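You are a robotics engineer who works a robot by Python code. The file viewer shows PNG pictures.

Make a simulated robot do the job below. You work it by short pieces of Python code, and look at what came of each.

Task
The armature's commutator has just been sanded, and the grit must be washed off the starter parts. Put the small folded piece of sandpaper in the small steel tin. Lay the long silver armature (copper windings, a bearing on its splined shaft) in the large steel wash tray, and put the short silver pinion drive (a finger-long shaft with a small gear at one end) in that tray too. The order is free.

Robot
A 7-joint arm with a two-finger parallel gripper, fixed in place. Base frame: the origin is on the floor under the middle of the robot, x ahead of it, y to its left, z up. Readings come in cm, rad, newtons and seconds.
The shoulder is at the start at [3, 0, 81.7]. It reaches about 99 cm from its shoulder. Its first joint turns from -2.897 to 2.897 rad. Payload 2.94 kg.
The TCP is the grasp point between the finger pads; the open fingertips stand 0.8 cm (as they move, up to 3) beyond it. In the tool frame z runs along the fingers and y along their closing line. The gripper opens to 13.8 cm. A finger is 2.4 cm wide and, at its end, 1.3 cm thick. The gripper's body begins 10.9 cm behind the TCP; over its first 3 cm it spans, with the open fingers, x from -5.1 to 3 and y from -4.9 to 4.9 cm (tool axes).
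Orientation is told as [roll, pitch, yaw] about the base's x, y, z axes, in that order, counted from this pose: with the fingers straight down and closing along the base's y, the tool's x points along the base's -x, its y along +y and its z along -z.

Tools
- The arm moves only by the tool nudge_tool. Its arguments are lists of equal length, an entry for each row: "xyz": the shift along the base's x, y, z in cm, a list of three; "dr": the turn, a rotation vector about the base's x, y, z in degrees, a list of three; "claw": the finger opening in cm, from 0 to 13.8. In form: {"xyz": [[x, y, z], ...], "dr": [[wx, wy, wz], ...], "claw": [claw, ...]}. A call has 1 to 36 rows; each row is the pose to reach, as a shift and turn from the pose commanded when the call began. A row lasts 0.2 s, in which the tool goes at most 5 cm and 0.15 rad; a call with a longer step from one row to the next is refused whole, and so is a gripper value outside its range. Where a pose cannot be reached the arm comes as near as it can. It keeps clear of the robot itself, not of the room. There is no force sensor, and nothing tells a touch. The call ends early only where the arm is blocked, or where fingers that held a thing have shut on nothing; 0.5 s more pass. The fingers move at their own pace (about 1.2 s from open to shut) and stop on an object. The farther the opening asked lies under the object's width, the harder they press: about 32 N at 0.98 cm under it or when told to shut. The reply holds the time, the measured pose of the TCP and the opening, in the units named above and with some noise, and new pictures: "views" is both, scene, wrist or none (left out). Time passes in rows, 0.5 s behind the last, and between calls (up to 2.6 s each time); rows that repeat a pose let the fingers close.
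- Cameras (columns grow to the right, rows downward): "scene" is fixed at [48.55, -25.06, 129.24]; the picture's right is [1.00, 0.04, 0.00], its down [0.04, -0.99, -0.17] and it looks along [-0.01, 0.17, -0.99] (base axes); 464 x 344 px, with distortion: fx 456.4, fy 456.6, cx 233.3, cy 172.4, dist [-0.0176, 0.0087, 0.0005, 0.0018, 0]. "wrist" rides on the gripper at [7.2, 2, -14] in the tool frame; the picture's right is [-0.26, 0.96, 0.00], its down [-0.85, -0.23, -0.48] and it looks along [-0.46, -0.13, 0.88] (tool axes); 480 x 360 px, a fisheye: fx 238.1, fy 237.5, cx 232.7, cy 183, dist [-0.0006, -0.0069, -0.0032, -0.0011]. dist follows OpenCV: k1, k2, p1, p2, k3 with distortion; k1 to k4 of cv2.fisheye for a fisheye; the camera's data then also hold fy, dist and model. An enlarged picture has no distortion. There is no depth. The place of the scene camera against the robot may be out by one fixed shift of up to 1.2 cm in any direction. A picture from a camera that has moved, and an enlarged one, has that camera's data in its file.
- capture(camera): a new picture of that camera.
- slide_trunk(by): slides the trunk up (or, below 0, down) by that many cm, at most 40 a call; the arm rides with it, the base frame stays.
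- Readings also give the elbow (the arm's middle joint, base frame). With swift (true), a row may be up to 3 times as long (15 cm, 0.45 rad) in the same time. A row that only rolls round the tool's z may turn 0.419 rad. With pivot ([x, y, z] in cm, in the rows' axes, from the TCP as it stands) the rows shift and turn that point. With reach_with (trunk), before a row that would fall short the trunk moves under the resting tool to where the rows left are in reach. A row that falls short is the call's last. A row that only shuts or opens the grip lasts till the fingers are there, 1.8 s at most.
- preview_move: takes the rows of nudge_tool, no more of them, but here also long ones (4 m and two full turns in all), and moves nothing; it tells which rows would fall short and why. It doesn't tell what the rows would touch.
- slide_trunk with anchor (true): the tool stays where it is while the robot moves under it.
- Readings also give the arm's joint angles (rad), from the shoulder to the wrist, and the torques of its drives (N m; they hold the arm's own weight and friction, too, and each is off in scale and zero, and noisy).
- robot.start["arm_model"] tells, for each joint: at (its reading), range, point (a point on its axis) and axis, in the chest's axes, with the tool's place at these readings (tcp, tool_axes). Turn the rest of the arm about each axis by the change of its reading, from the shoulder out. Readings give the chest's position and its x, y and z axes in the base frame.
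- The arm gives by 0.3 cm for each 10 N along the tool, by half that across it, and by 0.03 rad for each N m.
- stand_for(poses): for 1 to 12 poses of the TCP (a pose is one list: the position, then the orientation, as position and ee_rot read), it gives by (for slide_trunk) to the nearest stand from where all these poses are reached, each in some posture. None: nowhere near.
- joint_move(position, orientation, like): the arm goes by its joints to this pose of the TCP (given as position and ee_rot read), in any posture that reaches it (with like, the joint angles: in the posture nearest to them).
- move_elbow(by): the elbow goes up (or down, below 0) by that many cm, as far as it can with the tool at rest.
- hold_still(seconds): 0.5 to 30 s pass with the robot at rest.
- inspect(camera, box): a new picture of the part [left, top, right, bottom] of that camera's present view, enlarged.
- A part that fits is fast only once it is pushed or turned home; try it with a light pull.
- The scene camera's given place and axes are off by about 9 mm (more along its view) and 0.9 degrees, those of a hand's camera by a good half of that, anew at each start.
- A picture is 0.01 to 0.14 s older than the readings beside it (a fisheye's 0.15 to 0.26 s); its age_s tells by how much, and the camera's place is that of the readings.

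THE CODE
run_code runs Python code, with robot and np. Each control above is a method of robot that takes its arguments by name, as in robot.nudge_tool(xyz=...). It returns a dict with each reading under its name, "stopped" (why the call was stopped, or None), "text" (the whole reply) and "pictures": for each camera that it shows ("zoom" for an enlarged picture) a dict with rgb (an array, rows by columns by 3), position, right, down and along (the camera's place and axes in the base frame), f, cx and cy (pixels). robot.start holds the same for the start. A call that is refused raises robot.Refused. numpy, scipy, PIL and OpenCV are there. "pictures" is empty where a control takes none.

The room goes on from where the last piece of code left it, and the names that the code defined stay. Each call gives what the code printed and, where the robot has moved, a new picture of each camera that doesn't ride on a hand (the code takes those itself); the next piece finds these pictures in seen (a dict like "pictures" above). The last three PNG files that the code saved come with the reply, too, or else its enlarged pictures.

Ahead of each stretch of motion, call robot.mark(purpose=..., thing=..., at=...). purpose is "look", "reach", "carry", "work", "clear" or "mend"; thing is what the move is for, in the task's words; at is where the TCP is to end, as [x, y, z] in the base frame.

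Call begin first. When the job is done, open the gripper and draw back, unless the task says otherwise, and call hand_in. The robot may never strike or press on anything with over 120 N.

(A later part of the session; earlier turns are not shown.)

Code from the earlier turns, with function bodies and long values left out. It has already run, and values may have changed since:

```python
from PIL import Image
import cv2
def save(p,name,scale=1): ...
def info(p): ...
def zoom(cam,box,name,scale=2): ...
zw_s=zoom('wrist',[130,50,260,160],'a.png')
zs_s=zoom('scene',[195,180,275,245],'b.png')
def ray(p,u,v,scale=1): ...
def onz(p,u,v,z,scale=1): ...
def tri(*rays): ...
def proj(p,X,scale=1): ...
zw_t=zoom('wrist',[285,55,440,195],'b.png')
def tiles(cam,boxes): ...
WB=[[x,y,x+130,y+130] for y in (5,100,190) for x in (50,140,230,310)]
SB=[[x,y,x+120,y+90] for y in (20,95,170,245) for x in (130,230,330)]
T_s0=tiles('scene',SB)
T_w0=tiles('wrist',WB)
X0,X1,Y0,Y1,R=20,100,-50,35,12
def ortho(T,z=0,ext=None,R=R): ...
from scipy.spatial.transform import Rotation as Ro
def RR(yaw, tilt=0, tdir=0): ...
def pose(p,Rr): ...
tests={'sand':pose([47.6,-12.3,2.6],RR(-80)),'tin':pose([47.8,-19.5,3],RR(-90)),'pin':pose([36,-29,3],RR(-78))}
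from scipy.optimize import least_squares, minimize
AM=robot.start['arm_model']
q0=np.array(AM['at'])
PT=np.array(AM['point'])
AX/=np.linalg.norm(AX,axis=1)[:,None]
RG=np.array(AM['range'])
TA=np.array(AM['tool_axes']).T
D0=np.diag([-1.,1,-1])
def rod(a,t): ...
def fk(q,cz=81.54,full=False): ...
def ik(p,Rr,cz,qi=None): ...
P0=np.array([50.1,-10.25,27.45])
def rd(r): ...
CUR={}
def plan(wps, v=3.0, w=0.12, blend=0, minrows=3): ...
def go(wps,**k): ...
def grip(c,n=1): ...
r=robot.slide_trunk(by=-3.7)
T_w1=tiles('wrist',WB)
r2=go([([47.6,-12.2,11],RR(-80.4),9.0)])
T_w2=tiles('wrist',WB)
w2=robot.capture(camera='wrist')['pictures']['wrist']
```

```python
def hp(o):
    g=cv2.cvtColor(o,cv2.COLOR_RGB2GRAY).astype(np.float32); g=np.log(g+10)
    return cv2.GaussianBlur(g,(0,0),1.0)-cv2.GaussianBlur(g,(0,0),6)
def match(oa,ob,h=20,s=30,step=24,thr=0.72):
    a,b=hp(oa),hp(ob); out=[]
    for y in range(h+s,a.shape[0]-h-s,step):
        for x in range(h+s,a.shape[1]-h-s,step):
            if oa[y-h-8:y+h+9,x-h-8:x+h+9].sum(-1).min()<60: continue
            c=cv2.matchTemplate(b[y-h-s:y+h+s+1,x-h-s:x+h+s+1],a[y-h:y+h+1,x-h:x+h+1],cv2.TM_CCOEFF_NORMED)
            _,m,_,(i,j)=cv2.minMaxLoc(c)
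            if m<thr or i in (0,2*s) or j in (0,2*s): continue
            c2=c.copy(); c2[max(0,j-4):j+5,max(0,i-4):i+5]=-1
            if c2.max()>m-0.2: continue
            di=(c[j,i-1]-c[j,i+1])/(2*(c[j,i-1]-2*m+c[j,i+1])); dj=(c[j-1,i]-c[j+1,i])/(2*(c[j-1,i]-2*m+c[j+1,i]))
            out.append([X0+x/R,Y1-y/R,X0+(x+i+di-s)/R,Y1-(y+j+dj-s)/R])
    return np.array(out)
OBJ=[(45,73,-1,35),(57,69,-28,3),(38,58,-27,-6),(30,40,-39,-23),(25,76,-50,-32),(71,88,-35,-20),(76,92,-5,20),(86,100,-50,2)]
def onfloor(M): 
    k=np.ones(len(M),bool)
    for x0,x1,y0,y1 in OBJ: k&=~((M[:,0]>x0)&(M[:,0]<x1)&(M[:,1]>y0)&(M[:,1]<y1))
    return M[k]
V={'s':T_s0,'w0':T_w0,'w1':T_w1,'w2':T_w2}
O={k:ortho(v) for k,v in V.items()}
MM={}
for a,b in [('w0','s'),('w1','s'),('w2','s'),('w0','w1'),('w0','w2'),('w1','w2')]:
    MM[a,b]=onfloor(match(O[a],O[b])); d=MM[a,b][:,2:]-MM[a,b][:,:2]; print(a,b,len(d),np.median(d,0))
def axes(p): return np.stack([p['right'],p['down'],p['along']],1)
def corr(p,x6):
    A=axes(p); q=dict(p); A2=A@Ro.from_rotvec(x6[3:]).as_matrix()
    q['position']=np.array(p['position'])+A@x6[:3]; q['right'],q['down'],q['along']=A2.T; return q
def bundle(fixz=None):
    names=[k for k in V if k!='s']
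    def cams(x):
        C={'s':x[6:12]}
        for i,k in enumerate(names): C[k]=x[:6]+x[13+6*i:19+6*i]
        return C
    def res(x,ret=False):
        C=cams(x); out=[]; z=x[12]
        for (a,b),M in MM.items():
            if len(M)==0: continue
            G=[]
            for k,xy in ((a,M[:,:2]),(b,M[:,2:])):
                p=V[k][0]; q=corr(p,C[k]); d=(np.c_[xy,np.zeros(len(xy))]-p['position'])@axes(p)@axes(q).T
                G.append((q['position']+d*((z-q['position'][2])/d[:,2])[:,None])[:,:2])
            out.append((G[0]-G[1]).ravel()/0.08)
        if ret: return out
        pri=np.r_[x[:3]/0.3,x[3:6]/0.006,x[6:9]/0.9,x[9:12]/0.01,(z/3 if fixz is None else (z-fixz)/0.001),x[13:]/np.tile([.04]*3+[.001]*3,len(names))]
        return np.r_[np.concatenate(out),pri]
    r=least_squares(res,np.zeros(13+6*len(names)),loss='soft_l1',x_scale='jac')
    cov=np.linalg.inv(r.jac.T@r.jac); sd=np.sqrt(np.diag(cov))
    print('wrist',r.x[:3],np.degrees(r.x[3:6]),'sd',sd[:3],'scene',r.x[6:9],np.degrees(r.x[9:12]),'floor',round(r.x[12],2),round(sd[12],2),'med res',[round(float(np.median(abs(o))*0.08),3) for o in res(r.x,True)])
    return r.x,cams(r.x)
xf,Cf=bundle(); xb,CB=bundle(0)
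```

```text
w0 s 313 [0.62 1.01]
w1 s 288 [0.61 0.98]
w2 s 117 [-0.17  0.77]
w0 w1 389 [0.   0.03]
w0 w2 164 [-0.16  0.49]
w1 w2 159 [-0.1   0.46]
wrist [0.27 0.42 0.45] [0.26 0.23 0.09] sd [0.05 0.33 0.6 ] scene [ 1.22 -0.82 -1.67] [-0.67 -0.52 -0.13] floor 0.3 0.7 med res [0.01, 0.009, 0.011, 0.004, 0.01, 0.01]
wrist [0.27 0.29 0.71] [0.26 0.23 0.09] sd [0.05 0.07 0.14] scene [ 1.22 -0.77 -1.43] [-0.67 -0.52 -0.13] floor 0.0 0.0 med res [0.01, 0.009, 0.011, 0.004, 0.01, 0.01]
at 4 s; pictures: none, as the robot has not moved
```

```python
XW=xb[:6]; XS=xb[6:12]
z2s=zoom('wrist',[170,85,310,245],'a.png')
z2l=zoom('wrist',[135,160,195,220],'b.png')
z2r=zoom('wrist',[275,120,335,180],'c.png')
```

```text
a.png (480, 480, 3) {'position': array([48.16, -4.57, 24.93]), 'right': array([ 1. , -0.1, -0. ]), 'down': array([-0.09, -0.87,  0.48]), 'along': array([-0.05, -0.48, -0.88]), 'f': 654.9, 'cx': 216.3, 'cy': 298.1, 'age_s': 0.185}
b.png (480, 480, 3) {'position': array([48.16, -4.57, 24.93]), 'right': array([ 1. , -0.1, -0. ]), 'down': array([-0.09, -0.87,  0.48]), 'along': array([-0.05, -0.48, -0.88]), 'f': 1719.7, 'cx': 754.5, 'cy': 184.7, 'age_s': 0.185}
c.png (480, 480, 3) {'position': array([48.16, -4.57, 24.93]), 'right': array([ 1. , -0.1, -0. ]), 'down': array([-0.09, -0.87,  0.48]), 'along': array([-0.05, -0.48, -0.88]), 'f': 1651.1, 'cx': -296.8, 'cy': 490.3, 'age_s': 0.185}
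at 4 s; pictures: a.png, b.png, c.png
```

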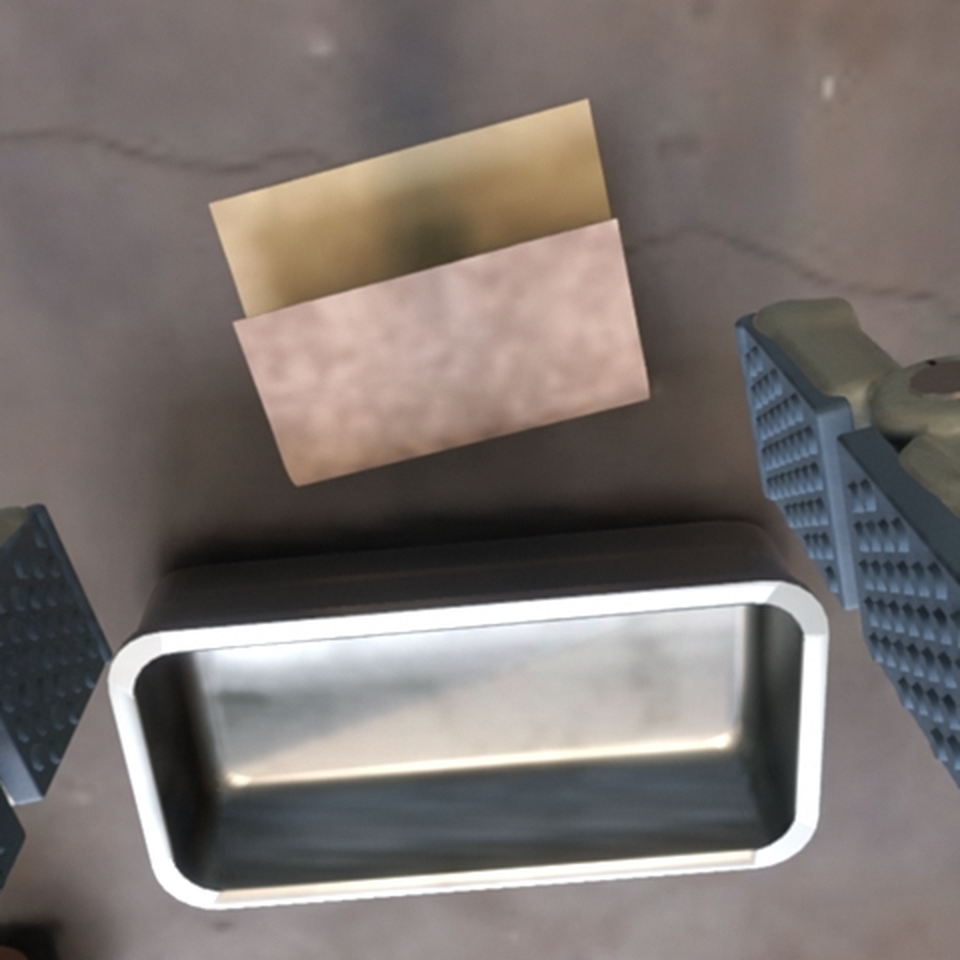

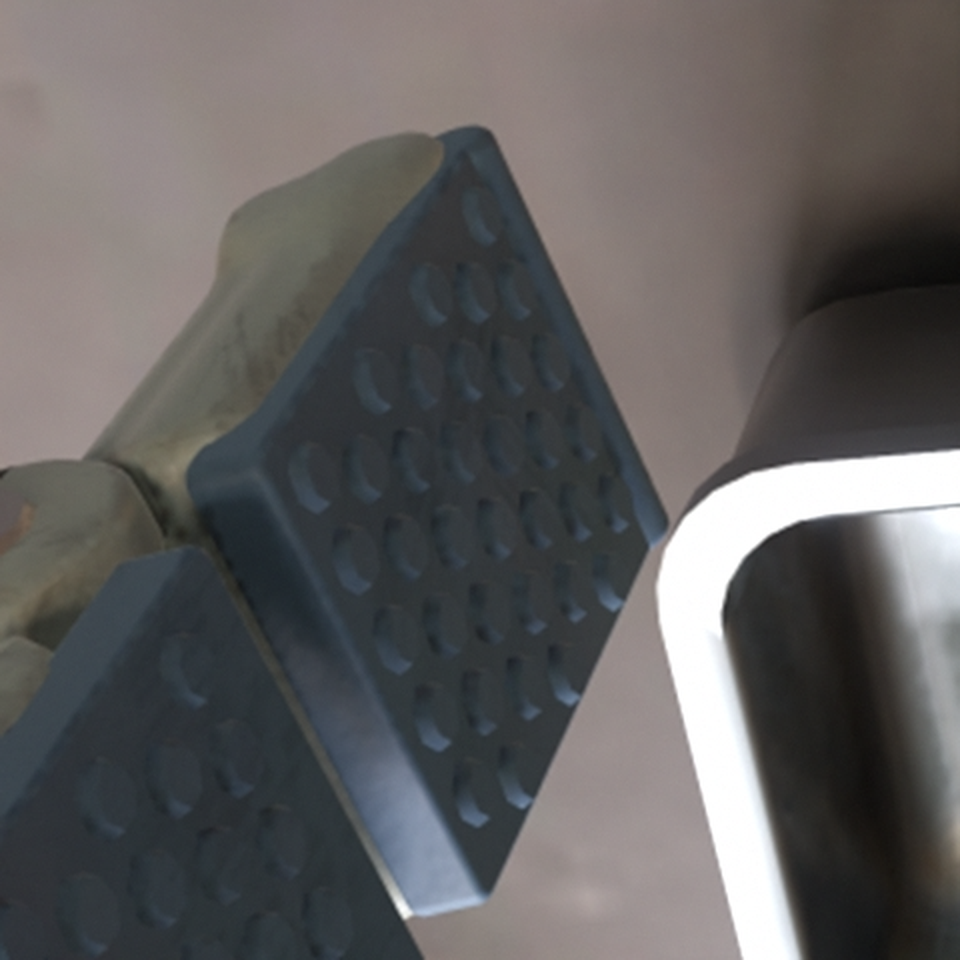

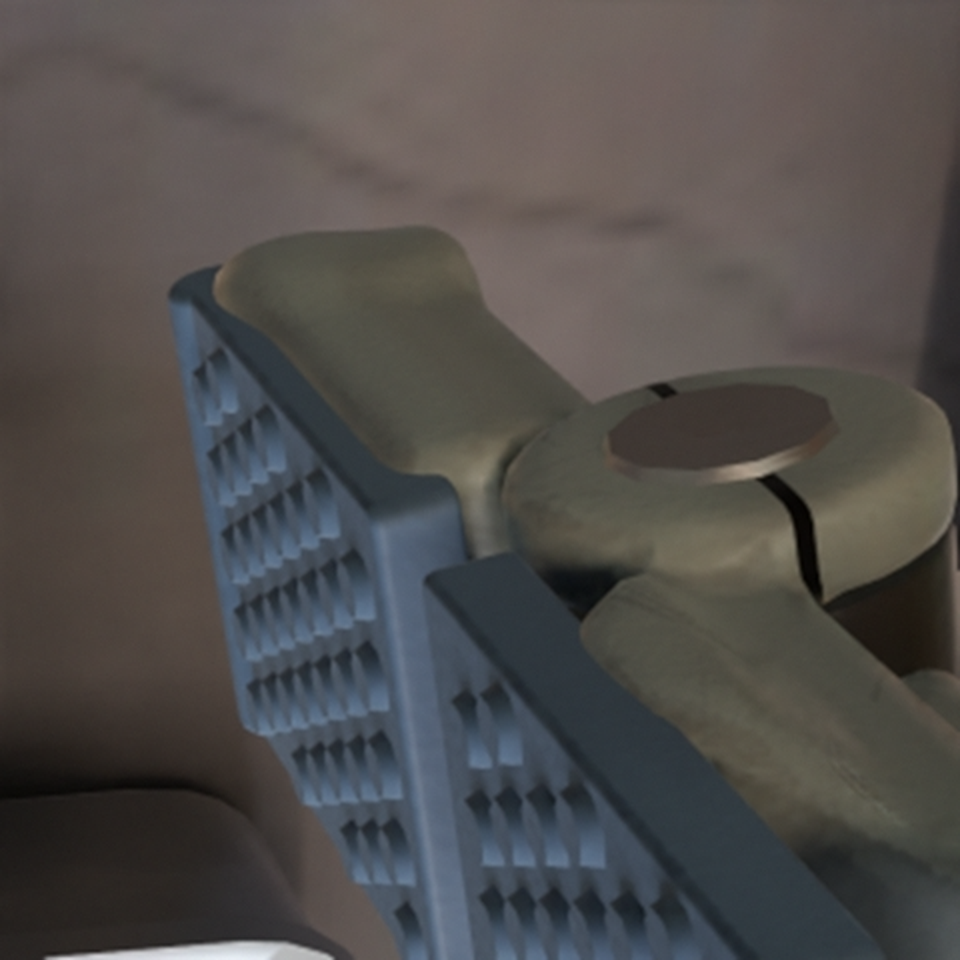

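```python
def toolframe(r):
    return np.array(r['position']),Ro.from_euler('xyz',r['ee_rot']).as_matrix()@D0
def intool(p,u,v,r,y,scale=2):
    o,d=ray(p,u,v,scale); t,Rm=toolframe(r); o=Rm.T@(o-t); d=Rm.T@d; return o+d*(y-o[1])/d[1]
for nm,X in (('nominal',np.zeros(6)),('cal',XW)):
    print(nm)
    for uv in [(492,125),(669,525),(262,465),(488,903)]: print(' L',intool(corr(z2l,X),*uv,r2,-4.5))
    for uv in [(168,290),(243,728),(374,520)]: print(' R',intool(corr(z2r,X),*uv,r2,4.5))
    for uv in [(159,629),(166,747),(254,686),(258,826)]: print(' R open',intool(corr(zw_t,X),*uv,robot.start,6.9))
A=corr(zw_s,CB['w0']); B=corr(z2s,CB['w2']); S=corr(zs_s,XS)
SP={}
for n,a,b,c in [('bl',(703,311),(209,204),(301,124)),('br',(818,576),(588,99),None),('fl',(632,349),(233,322),(308,187)),('fr',(755,615),(618,218),None),('cl',(505,415),(297,486),(325,328)),('cr',(638,670),(649,398),None)]:
    rr=[ray(A,*a,2),ray(B,*b,2)]+([ray(S,*c,2)] if c else []); SP[n]=tri(*rr)[0]; print(n,tri(*rr),onz(B,*b,0,2))
VC={k:[corr(p,CB[k]) for p in V[k]] for k in V}
ims=[]
for z in (3.0,3.5,4.0):
    ims.append(np.hstack([ortho(T,z,(39,57,-25,-14),30) for T in ([S],[A],[B])]))
Image.fromarray(np.vstack(ims)).save('a.png')
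```

```text
nominal
 L [ 2.05 -4.5   0.81]
 L [-0.2  -4.5   0.76]
 L [ 2.12 -4.5  -2.49]
 L [-0.06 -4.5  -2.49]
 R [1.11 4.5  3.56]
 R [-1.55  4.5   3.48]
 R [ 1.52  4.5  -1.  ]
 R open [1.94 6.9  0.08]
 R open [-0.51  6.9   0.15]
 R open [ 2.16  6.9  -3.51]
 R open [-0.14  6.9  -3.58]
cal
 L [ 1.3  -4.5   1.79]
 L [-1.02 -4.5   1.75]
 L [ 1.37 -4.5  -1.65]
 L [-0.87 -4.5  -1.64]
 R [1.   4.5  2.71]
 R [-1.45  4.5   2.64]
 R [ 1.31  4.5  -1.4 ]
 R open [1.56 6.9  0.01]
 R open [-0.8   6.9   0.08]
 R open [ 1.73  6.9  -3.39]
 R open [-0.48  6.9  -3.46]
bl (array([44.02, -9.79,  0.06]), [0.02, 0.01, 0.02]) [44.  -9.8  0. ]
br (array([50.93, -8.6 ,  0.06]), [0.01, 0.01]) [50.95 -8.62  0.  ]
fl (array([ 44.34, -11.61,   1.42]), [0.02, 0.01, 0.02]) [ 44.08 -12.02   0.  ]
fr (array([ 51.25, -10.44,   1.25]), [0.02, 0.02]) [ 51.43 -10.73   0.  ]
cl (array([ 44.94, -15.26,   0.53]), [0.03, 0.04, 0.04]) [ 44.83 -15.49   0.  ]
cr (array([ 51.81, -13.85,   1.12]), [0.01, 0.01]) [ 51.96 -14.26   0.  ]
at 4 s; pictures: a.png
```

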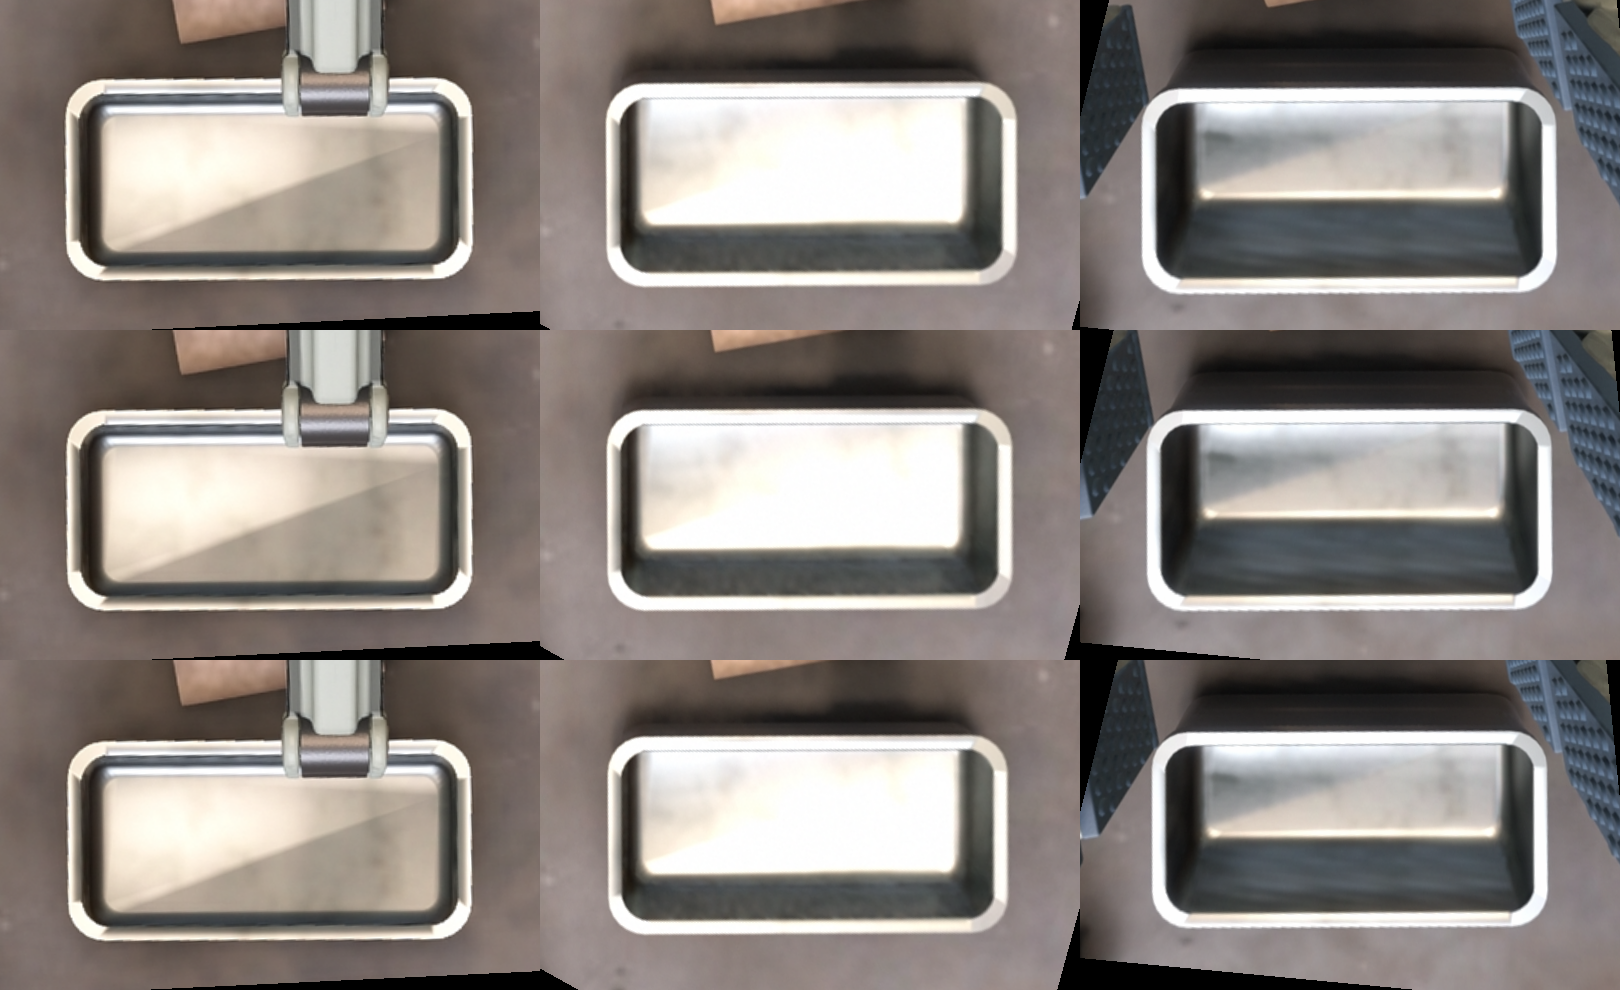

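```python
CUR['p']=np.array([47.52,-12.13,10.97])
r3=go([([47.88,-11.5,2.7],RR(-80.2),8.4)],v=2.0)
r3=grip(6.6)
z3=zoom('wrist',[150,90,320,250],'a.png')
z3s=zoom('scene',[190,165,290,250],'b.png')
```

```text
7 rows; cmd [ 47.88 -11.5    2.7 ] [0.0, 0.0, -1.4]
{'stopped': None, 't': 6.2, 'position': [47.87, -11.64, 2.79], 'ee_rot': [0.001, 0.001, -1.403], 'gripper_width': 8.26, 'joint angles': [0.356, 1.932, 0.166, 0.911, -0.497, 0.33, 1.461], 'joint torques': [-0.35, -20.83, 2.01, -3.66, -0.07, 0.15, 0.04], 'trunk travel left (down, up)': [0.0, 45.4], 'chest position': [0.06, -0.01, 77.96]}
{'stopped': None, 't': 6.9, 'position': [47.9, -11.65, 2.9], 'ee_rot': [0.001, -0.001, -1.403], 'gripper_width': 6.71, 'joint angles': [0.356, 1.93, 0.166, 0.915, -0.497, 0.33, 1.463], 'joint torques': [0.43, -19.39, 2.04, -3.33, -0.06, 0.33, 0.02], 'trunk travel left (down, up)': [0.0, 45.4], 'chest position': [0.05, -0.01, 77.96]}
a.png (480, 480, 3) {'position': array([48.65, -4.06, 16.78]), 'right': array([ 1. , -0.1,  0. ]), 'down': array([-0.09, -0.88,  0.48]), 'along': array([-0.04, -0.47, -0.88]), 'f': 607.7, 'cx': 232.6, 'cy': 279.5, 'age_s': 0.173}
b.png (348, 464, 3) {'position': array([ 48.55, -25.06, 129.24]), 'right': array([1.  , 0.04, 0.  ]), 'down': array([ 0.04, -0.99, -0.17]), 'along': array([-0.01,  0.17, -0.99]), 'f': 1868.5, 'cx': 204.6, 'cy': 30.2, 'age_s': 0.122}
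at 7 s; pictures: scene, a.png, b.png
```

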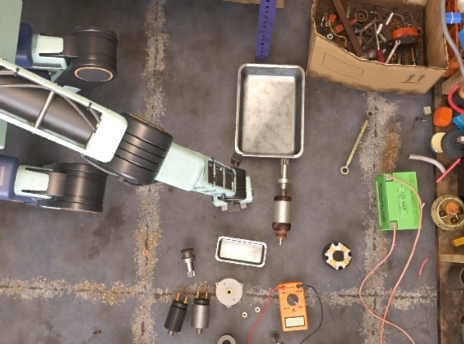

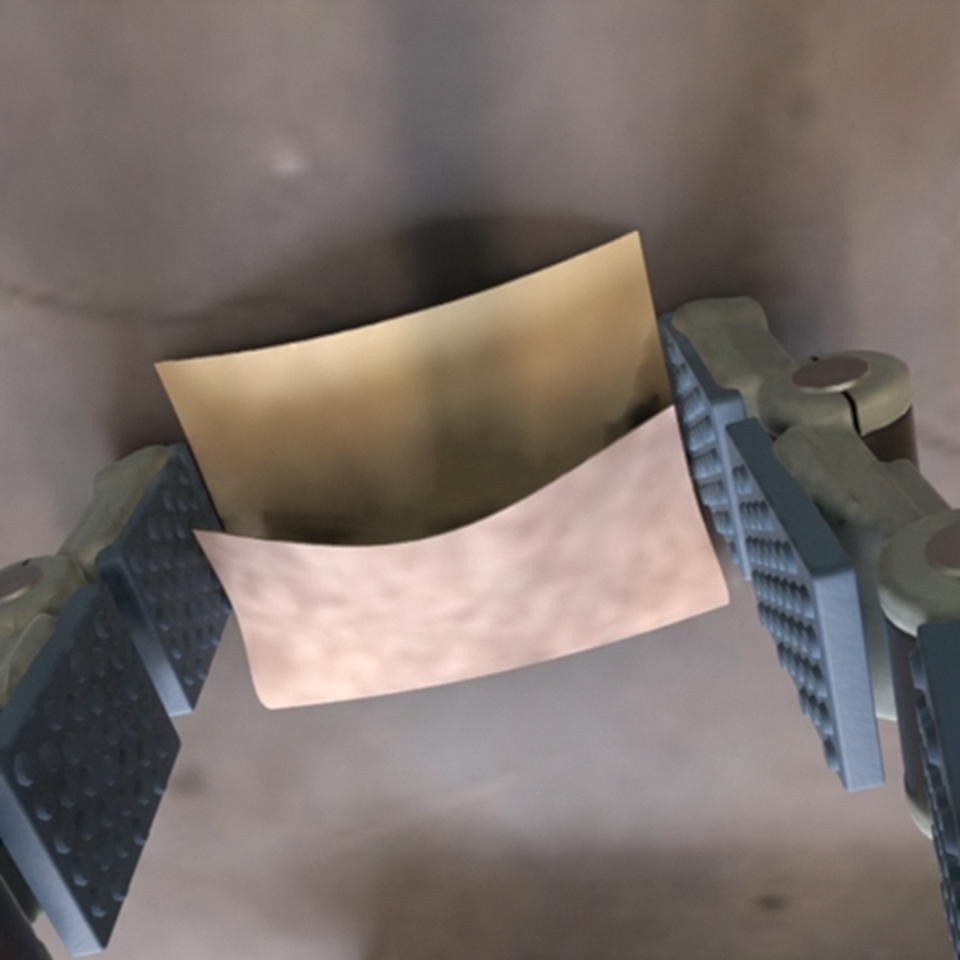

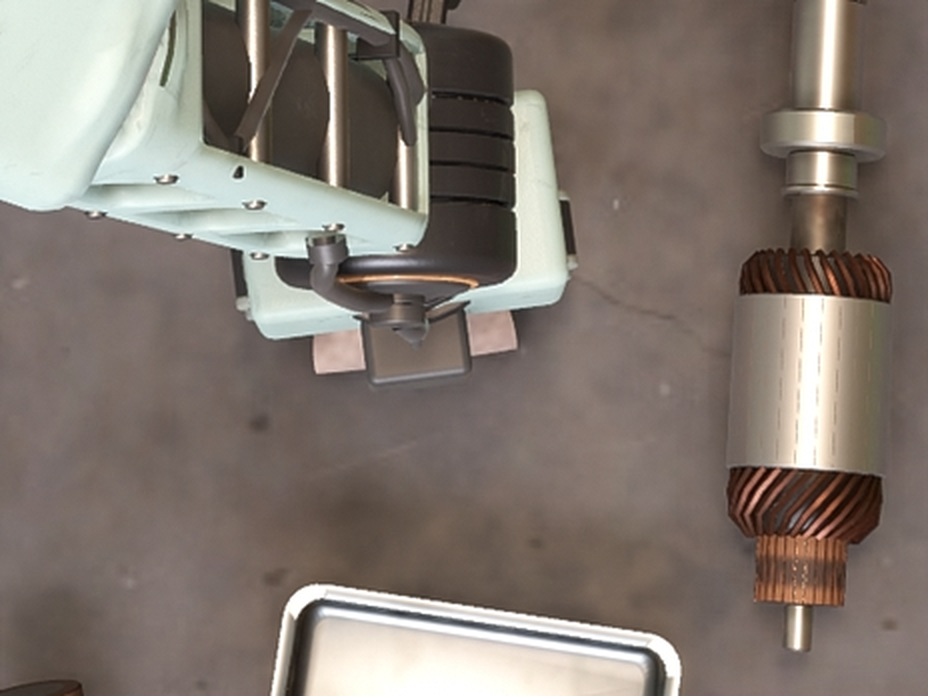

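```python
T_s3=[corr(p,XS) for p in tiles('scene',SB)]
T_w3=[corr(p,XW) for p in tiles('wrist',WB)]
ext=(28,72,-48,-4)
Image.fromarray(np.hstack([ortho(VC['s'],0,ext,20),ortho(T_s3,0,ext,20)])).save('a.png')
zt=corr(robot.inspect(camera='scene',box=[202,222,282,282])['pictures']['zoom'],XS)
Image.fromarray(np.hstack([ortho(T,3.5,(41,61,-34,-19),40) for T in ([zt],T_w3)])).save('b.png')
w3=robot.capture(camera='wrist')['pictures']['wrist']; save(w3,'c.png',2)
```

```text
at 7 s; pictures: a.png, b.png, c.png
```

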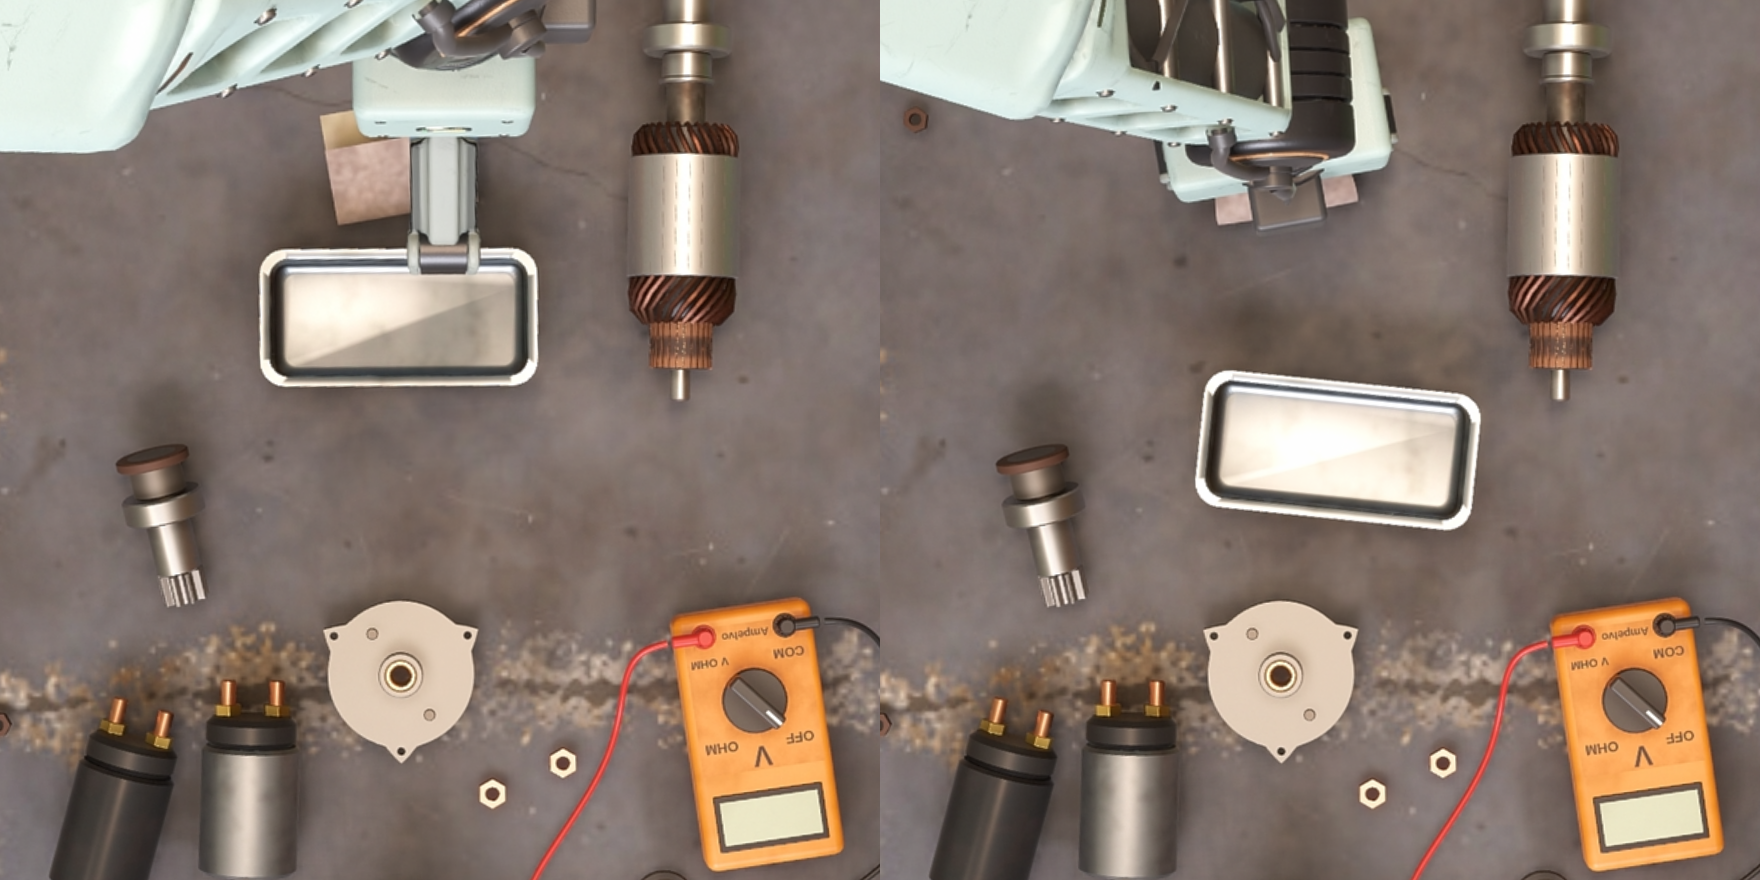

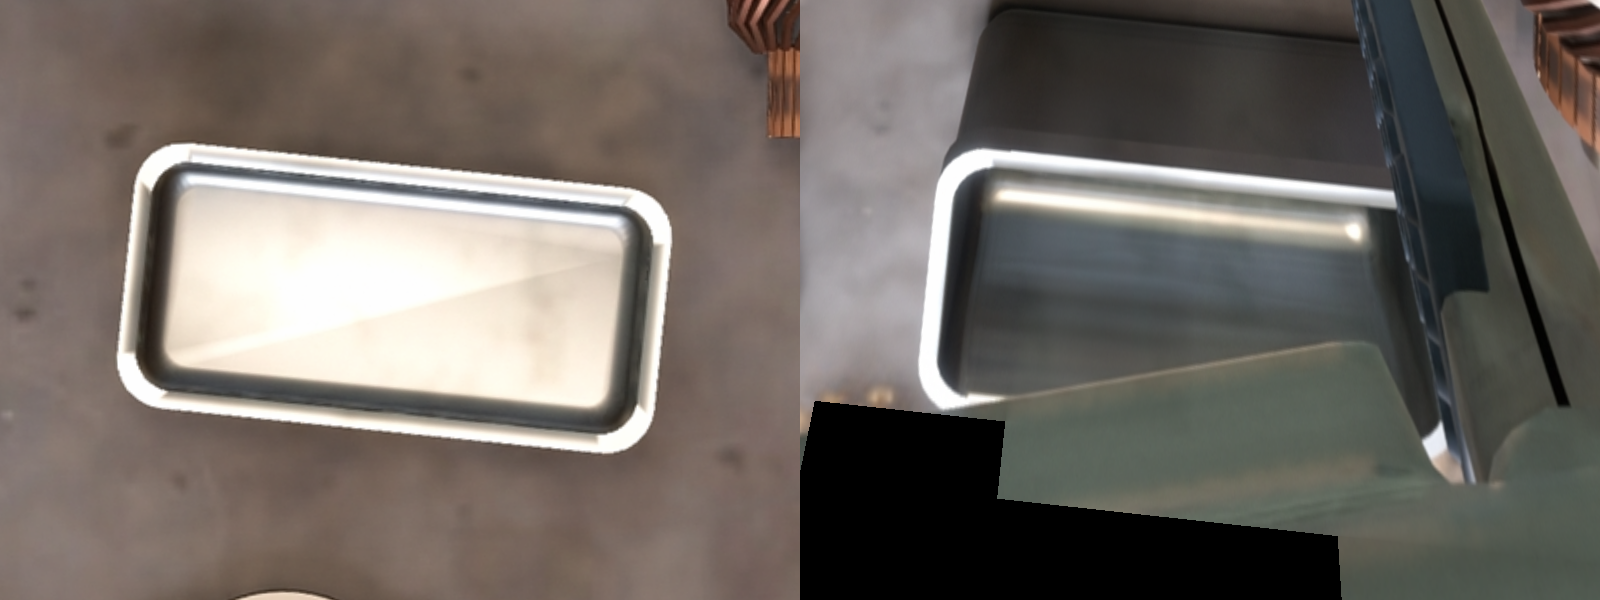

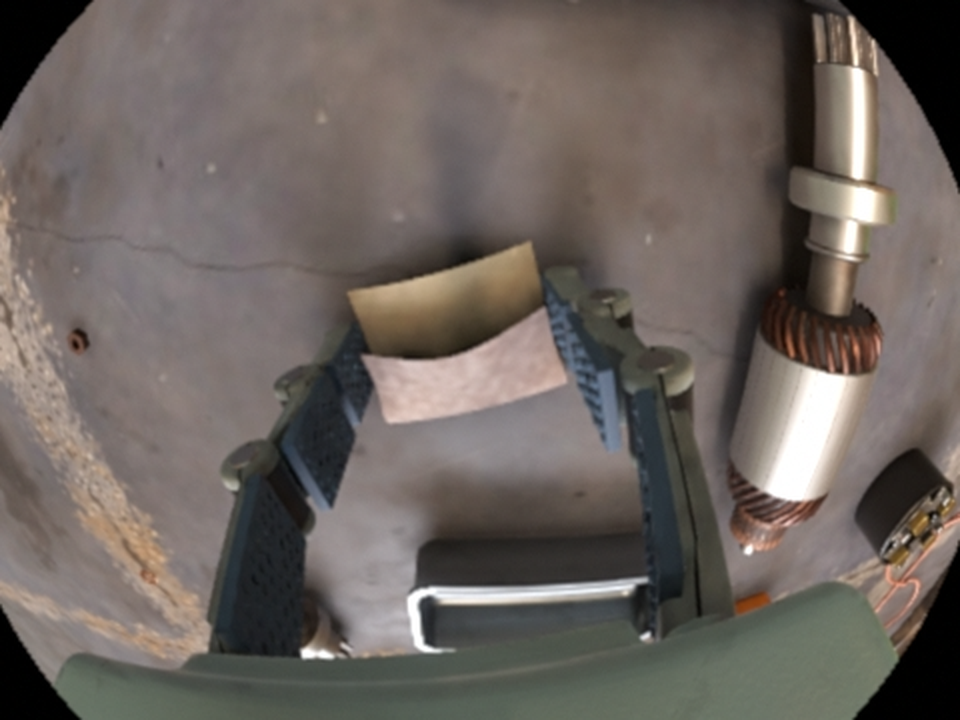

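```python
Z3=corr(z3,XW)
def intoolx(p,u,v,r,x,scale=2):
    o,d=ray(p,u,v,scale); t,Rm=toolframe(r); o=Rm.T@(o-t); d=Rm.T@d; return o+d*(x-o[0])/d[0]
print('tips',intoolx(Z3,186,443,r3,1.17),intoolx(Z3,659,318,r3,1.17))
def pair(p,a,b,r,w):
    t,Rm=toolframe(r); o,d1=ray(p,*a,2); _,d2=ray(p,*b,2); o=Rm.T@(o-t); d1=Rm.T@d1; d2=Rm.T@d2; d1/=d1[2]; d2/=d2[2]
    s=w/np.linalg.norm(d1-d2); return o+s*d1,o+s*d2
print('base',pair(Z3,(155,363),(638,230),r3,6.85))
print('flap',pair(Z3,(192,530),(673,405),r3,6.6))
print('fold',pair(Z3,(265,709),(729,602),r3,6.95))
print([onz(corr(z3s,XS),*uv,0.6,2) for uv in [(315,375),(518,348)]],[onz(Z3,*uv,0.6,2) for uv in [(265,709),(729,602)]])
print(tri(ray(corr(z3s,XS),315,375,2),ray(Z3,265,709,2)),tri(ray(corr(z3s,XS),518,348,2),ray(Z3,729,602,2)))
TIN=np.array([50.85,-26.47]); ta=-5.6
for tl in (0,10,20,25,30):
    Rr=RR(-90+ta,tl,-90+ta)
    for z in (3.3,4.0):
        q,e=ik(np.array([50.95,-25.5,z]),Rr,78.1); print(tl,z,q,round(e,2))
```

```text
tips [ 1.17 -3.47  2.94] [1.17 3.5  3.02]
base (array([ 2.45, -3.41,  2.82]), array([2.49, 3.44, 2.82]))
flap (array([ 0.52, -3.29,  1.28]), array([0.58, 3.31, 1.28]))
fold (array([-2.63, -3.4 ,  1.48]), array([-2.63,  3.55,  1.48]))
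[array([ 44.9 , -15.34,   0.6 ]), array([ 51.92, -14.07,   0.6 ])] [array([ 44.77, -15.38,   0.6 ]), array([ 52.01, -14.15,   0.6 ])]
(array([ 44.85, -15.33,   0.69]), [0.06, 0.06]) (array([ 51.95, -14.08,   0.74]), [0.03, 0.03])
0 3.3 [ 0.49  2.06  0.    0.48 -0.    0.58  1.18] 1.32
0 4.0 [ 0.49  2.06  0.    0.46 -0.    0.61  1.18] 0.86
10 3.3 [ 0.41  2.06  0.    0.51 -0.33  0.53  1.54] 0.71
10 4.0 [ 0.41  2.06  0.    0.49 -0.32  0.55  1.53] 0.23
20 3.3 [ 0.32  2.06  0.    0.56 -0.69  0.54  1.95] 0.93
20 4.0 [ 0.32  2.06  0.    0.54 -0.68  0.56  1.93] 0.43
25 3.3 [ 0.29  2.06  0.    0.59 -0.86  0.56  2.13] 1.35
25 4.0 [ 0.28  2.06  0.    0.57 -0.84  0.58  2.11] 0.84
30 3.3 [ 0.25  2.06  0.    0.61 -1.    0.6   2.29] 1.96
30 4.0 [ 0.25  2.06  0.    0.6  -0.98  0.62  2.27] 1.45
at 7 s; pictures: none, as the robot has not moved
```

```python
Rt=Ro.from_euler('z',ta,degrees=True)
paper=np.array([[2.47,-3.42,2.85],[2.47,3.42,2.85],[2.47,0,2.3],[-3.12,-3.5,2.3],[-3.12,3.5,2.3],[-3.05,-3.5,2.85],[-3.05,3.5,2.85],[0.55,-3.3,1.3],[0.55,3.3,1.3],[0.3,0,0.5]])
def fing(w,ext): return np.array([[sx*1.2,sy*(w/2+t),ext-dz] for sx in(-1,1) for sy in (-1,1) for t,dz in ((0,0),(1.3,0),(1.5,2.5),(2.0,3.6))])
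def tinpose(al,be,low=0.45):
    Rr=Rt*Ro.from_euler('y',-be,degrees=True)*Ro.from_euler('x',-al,degrees=True)*RR(-90)
    M=(Rt.inv()*Rr).as_matrix()@D0
    P=paper@M.T; F=fing(7.6,2.85)@M.T
    off=np.array([-(F[:,0].max()+F[:,0].min())/2+0.2,-(P[:,1].max()+P[:,1].min())/2-0.03,low-min(P[:,2].min(),F[:,2].min())])
    return np.r_[TIN,0]+Rt.apply(off),Rr,P+off,F+off
for al in (15,20,25,30):
    for be in (0,5,8,12):
        p,Rr,P,F=tinpose(al,be); q,e=ik(p,Rr,78.2)
        print(al,be,p,'q2 %.3f e %.2f'%(q[1],e),'paper y',P[:,1].min().round(2),P[:,1].max().round(2),'z',P[[0,1,3,4],2],'fing x',F[:,0].min().round(2),F[:,0].max().round(2),'y',F[F[:,2]<3.6,1].max().round(2))
```

```text
15 0 [ 51.14 -25.58   3.84] q2 2.059 e 0.51 paper y -2.77 2.71 z [0.45 0.45 2.43 2.43] fing x -5.6 6.0 y 1.99
15 5 [ 51.2  -25.58   4.13] q2 2.005 e 0.00 paper y -2.77 2.71 z [0.45 1.05 2.41 3.02] fing x -5.6 6.0 y 1.99
15 8 [ 51.24 -25.59   4.29] q2 1.974 e 0.00 paper y -2.77 2.71 z [0.45 1.4  2.4  3.37] fing x -5.59 5.99 y 1.99
15 12 [ 51.27 -25.59   4.51] q2 1.939 e 0.00 paper y -2.77 2.71 z [0.48 1.9  2.4  3.85] fing x -5.56 5.96 y 1.99
20 0 [ 51.16 -25.37   3.97] q2 2.059 e 0.60 paper y -2.72 2.66 z [0.45 0.45 2.88 2.88] fing x -5.6 6.0 y 2.13
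20 5 [ 51.22 -25.38   4.26] q2 2.049 e 0.00 paper y -2.72 2.66 z [0.45 1.05 2.86 3.47] fing x -5.61 6.01 y 2.13
20 8 [ 51.26 -25.38   4.41] q2 2.022 e 0.00 paper y -2.72 2.66 z [0.45 1.4  2.84 3.82] fing x -5.6 6.0 y 2.13
20 12 [ 51.3  -25.39   4.61] q2 1.995 e 0.00 paper y -2.72 2.66 z [0.45 1.87 2.81 4.26] fing x -5.57 5.97 y 2.13
25 0 [ 51.18 -25.17   4.08] q2 2.059 e 0.93 paper y -2.65 2.59 z [0.45 0.45 3.31 3.31] fing x -5.6 6.0 y 2.26
25 5 [ 51.24 -25.18   4.36] q2 2.046 e 0.00 paper y -2.65 2.59 z [0.45 1.05 3.29 3.9 ] fing x -5.62 6.02 y 2.26
25 8 [ 51.27 -25.18   4.52] q2 2.022 e 0.00 paper y -2.65 2.59 z [0.45 1.4  3.27 4.25] fing x -5.61 6.01 y 2.26
25 12 [ 51.32 -25.19   4.71] q2 2.007 e 0.00 paper y -2.65 2.59 z [0.45 1.87 3.23 4.69] fing x -5.58 5.98 y 2.26
30 0 [ 51.2  -24.99   4.15] q2 2.059 e 1.47 paper y -2.56 2.5 z [0.45 0.45 3.72 3.72] fing x -5.6 6.0 y 2.37
30 5 [ 51.25 -24.99   4.44] q2 2.059 e 0.41 paper y -2.56 2.5 z [0.45 1.05 3.7  4.31] fing x -5.63 6.03 y 2.37
30 8 [ 51.29 -25.     4.59] q2 2.050 e 0.00 paper y -2.56 2.5 z [0.45 1.4  3.68 4.65] fing x -5.63 6.03 y 2.37
30 12 [ 51.33 -25.     4.78] q2 2.040 e 0.00 paper y -2.56 2.5 z [0.45 1.87 3.63 5.09] fing x -5.6 6.0 y 2.37
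at 7 s; pictures: none, as the robot has not moved
```

```python
pT,RT,P,F=tinpose(22,7); print(pT)
robot.mark(purpose='carry',thing='folded piece of sandpaper',at=pT.round(2).tolist())
CUR['p']=np.array([47.88,-11.62,2.73])
r4=go([([47.9,-12.0,8.0],RR(-80.2),6.6),(pT+[0,0,4.2],RT,6.6)],v=2.5,blend=1.2)
z4=zoom('wrist',[140,80,330,270],'a.png')
z4s=zoom('scene',[202,215,282,275],'b.png')
```

```text
[ 51.25 -25.3    4.41]
11 rows; cmd [ 51.25 -25.3    8.61] [0.132, -0.381, -1.718]
{'stopped': None, 't': 9.6, 'position': [51.31, -25.29, 8.65], 'ee_rot': [0.127, -0.382, -1.712], 'gripper_width': 6.67, 'joint angles': [0.082, 1.862, -0.365, 0.991, -0.236, 0.211, 1.957], 'joint torques': [0.57, -21.15, -2.91, -3.73, -0.12, 0.35, 0.05], 'trunk travel left (down, up)': [0.0, 45.4], 'chest position': [0.06, -0.01, 77.96]}
a.png (480, 480, 3) {'position': array([ 52.97, -13.45,  19.16]), 'right': array([ 0.92, -0.33,  0.21]), 'down': array([-0.38, -0.58,  0.73]), 'along': array([-0.12, -0.75, -0.65]), 'f': 529.2, 'cx': 233.3, 'cy': 262.4, 'age_s': 0.177}
b.png (348, 464, 3) {'position': array([ 48.55, -25.06, 129.24]), 'right': array([1.  , 0.04, 0.  ]), 'down': array([ 0.04, -0.99, -0.17]), 'along': array([-0.01,  0.17, -0.99]), 'f': 2644.0, 'cx': 181.6, 'cy': -246.6, 'age_s': 0.092}
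at 10 s; pictures: scene, a.png, b.png
```

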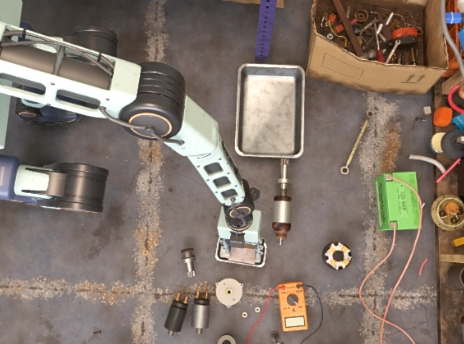

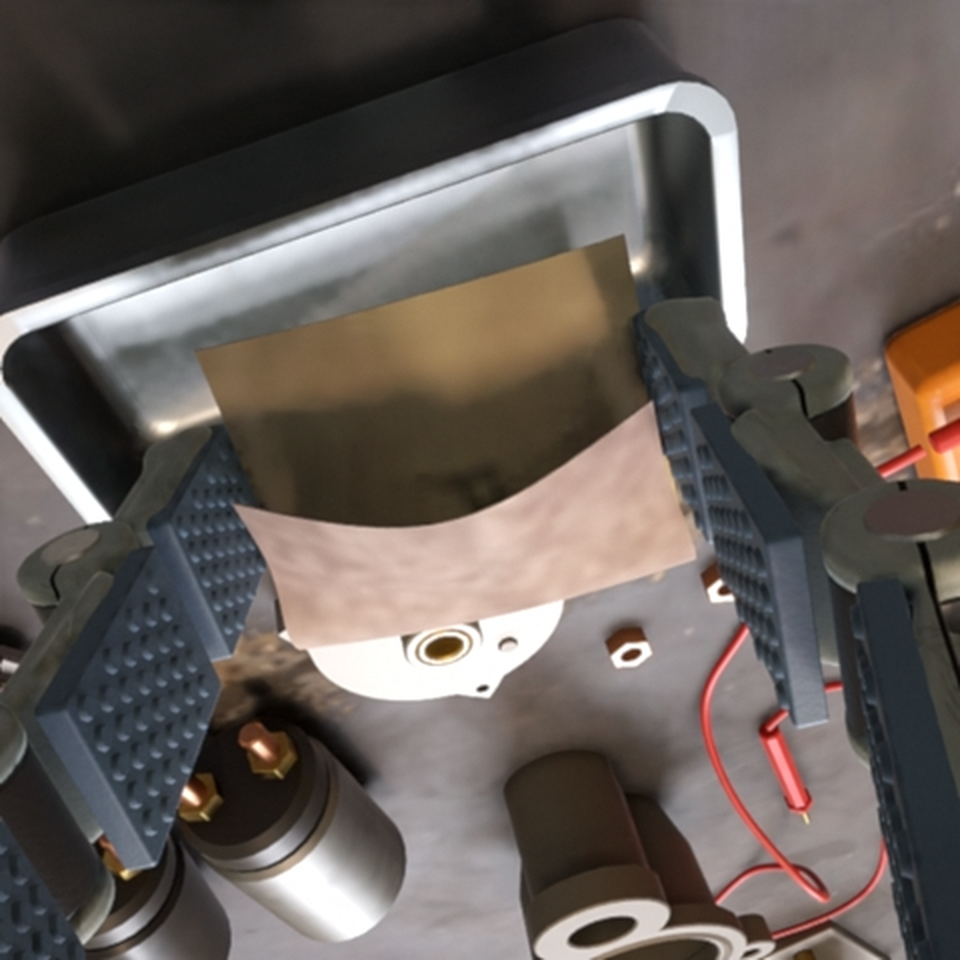

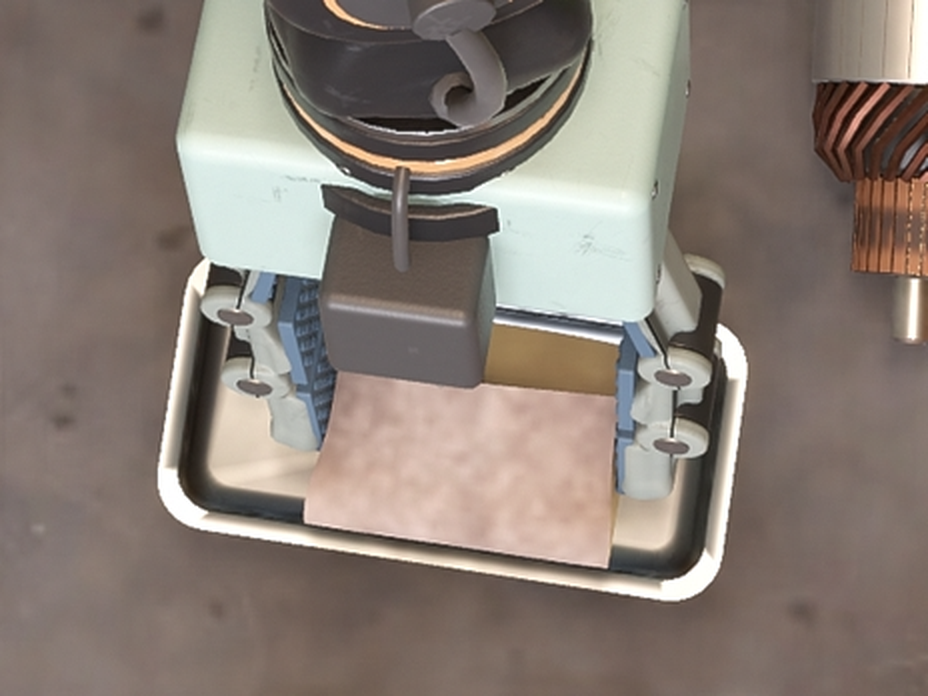

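```python
pT2=pT+[-0.15,0.14,0.05]
r5=go([(pT2,RT,6.6)],v=1.5)
if r5:
    robot.mark(purpose='clear',thing='folded piece of sandpaper',at=(pT2+[0,0,6]).round(2).tolist())
    r5=grip(7.7)
z5=zoom('wrist',[140,80,330,270],'a.png')
z5s=zoom('scene',[202,215,282,275],'b.png')
```

```text
6 rows; cmd [ 51.1  -25.16   4.46] [0.132, -0.381, -1.718]
{'stopped': None, 't': 11.0, 'position': [51.13, -25.22, 4.54], 'ee_rot': [0.135, -0.381, -1.715], 'gripper_width': 6.67, 'joint angles': [0.115, 2.012, -0.379, 0.771, -0.218, 0.278, 1.963], 'joint torques': [0.58, -21.06, -1.93, -3.59, -0.27, 0.18, -0.03], 'trunk travel left (down, up)': [0.0, 45.4], 'chest position': [0.06, -0.01, 77.96]}
{'stopped': None, 't': 11.6, 'position': [51.11, -25.22, 4.54], 'ee_rot': [0.135, -0.381, -1.715], 'gripper_width': 7.7, 'joint angles': [0.115, 2.012, -0.379, 0.771, -0.22, 0.276, 1.963], 'joint torques': [0.04, -20.38, -1.88, -3.71, -0.2, 0.22, 0.03], 'trunk travel left (down, up)': [0.0, 45.4], 'chest position': [0.06, -0.01, 77.96]}
a.png (480, 480, 3) {'position': array([ 52.82, -13.21,  14.95]), 'right': array([ 0.92, -0.33,  0.22]), 'down': array([-0.38, -0.57,  0.73]), 'along': array([-0.11, -0.75, -0.65]), 'f': 529.2, 'cx': 233.3, 'cy': 262.4, 'age_s': 0.184}
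b.png (348, 464, 3) {'position': array([ 48.55, -25.06, 129.24]), 'right': array([1.  , 0.04, 0.  ]), 'down': array([ 0.04, -0.99, -0.17]), 'along': array([-0.01,  0.17, -0.99]), 'f': 2644.0, 'cx': 181.6, 'cy': -246.6, 'age_s': 0.065}
at 12 s; pictures: scene, a.png, b.png
```

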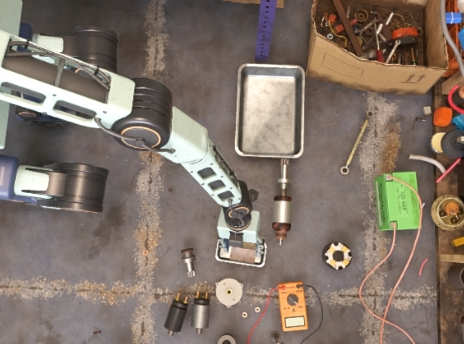

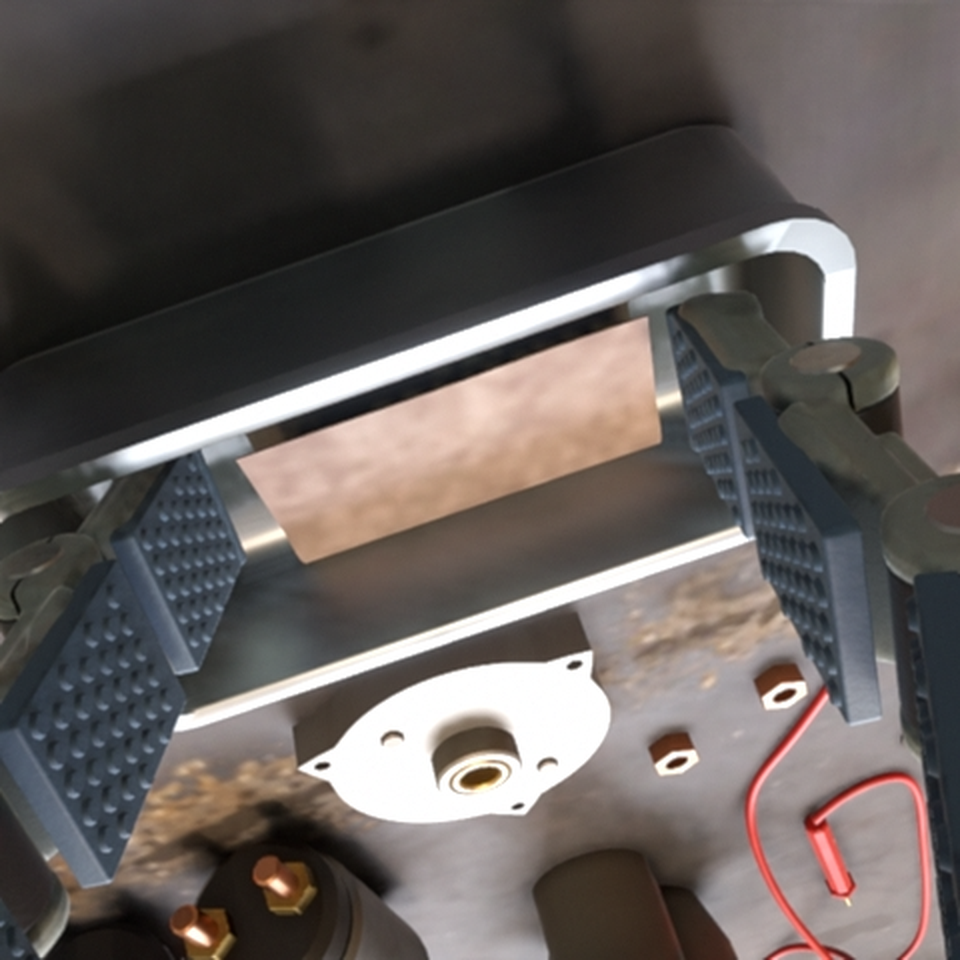

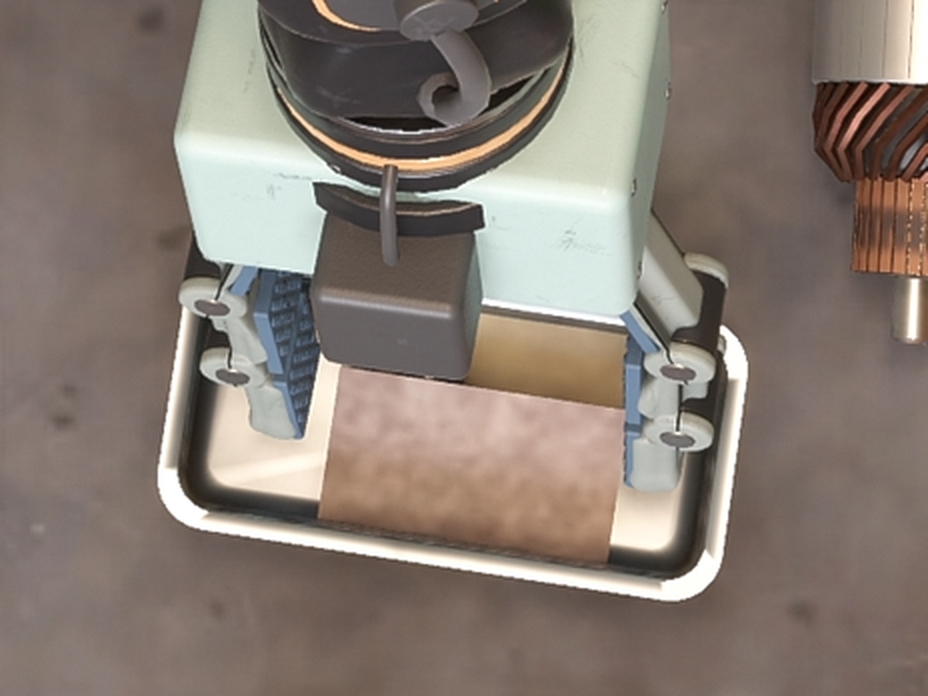

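```python
T_s5=[corr(p,XS) for p in tiles('scene',[[225,50,315,117],[225,100,315,167],[240,145,330,212],[240,190,330,257]])]
def grid(im,ext,Rr,step=5):
    im=im.copy(); x0,x1,y0,y1=ext
    for x in range(int(np.ceil(x0/step)*step),int(x1)+1,step):
        for y in range(int(np.ceil(y0/step)*step),int(y1)+1,step):
            u,v=int(round((x-x0)*Rr)),int(round((y1-y)*Rr)); cv2.drawMarker(im,(u,v),(0,255,0),cv2.MARKER_CROSS,7,1)
        cv2.putText(im,str(x),(int((x-x0)*Rr)-8,12),0,0.4,(255,255,0),1)
    for y in range(int(np.ceil(y0/step)*step),int(y1)+1,step): cv2.putText(im,str(y),(0,int((y1-y)*Rr)+4),0,0.4,(255,255,0),1)
    return im
ext=(45,70,-2,31)
Image.fromarray(np.vstack([np.hstack([grid(ortho(T,z,ext,20),ext,20) for z in (0.2,4.5,5.5)]) for T in (T_s5,VC['w0'])])).save('a.png')
ext=(55,69,-26,3)
Image.fromarray(np.hstack([grid(ortho(T,2.7,ext,30),ext,30) for T in (T_s5,VC['w0'],VC['w2'],T_w3)])).save('b.png')
```

```text
at 12 s; pictures: a.png, b.png
```

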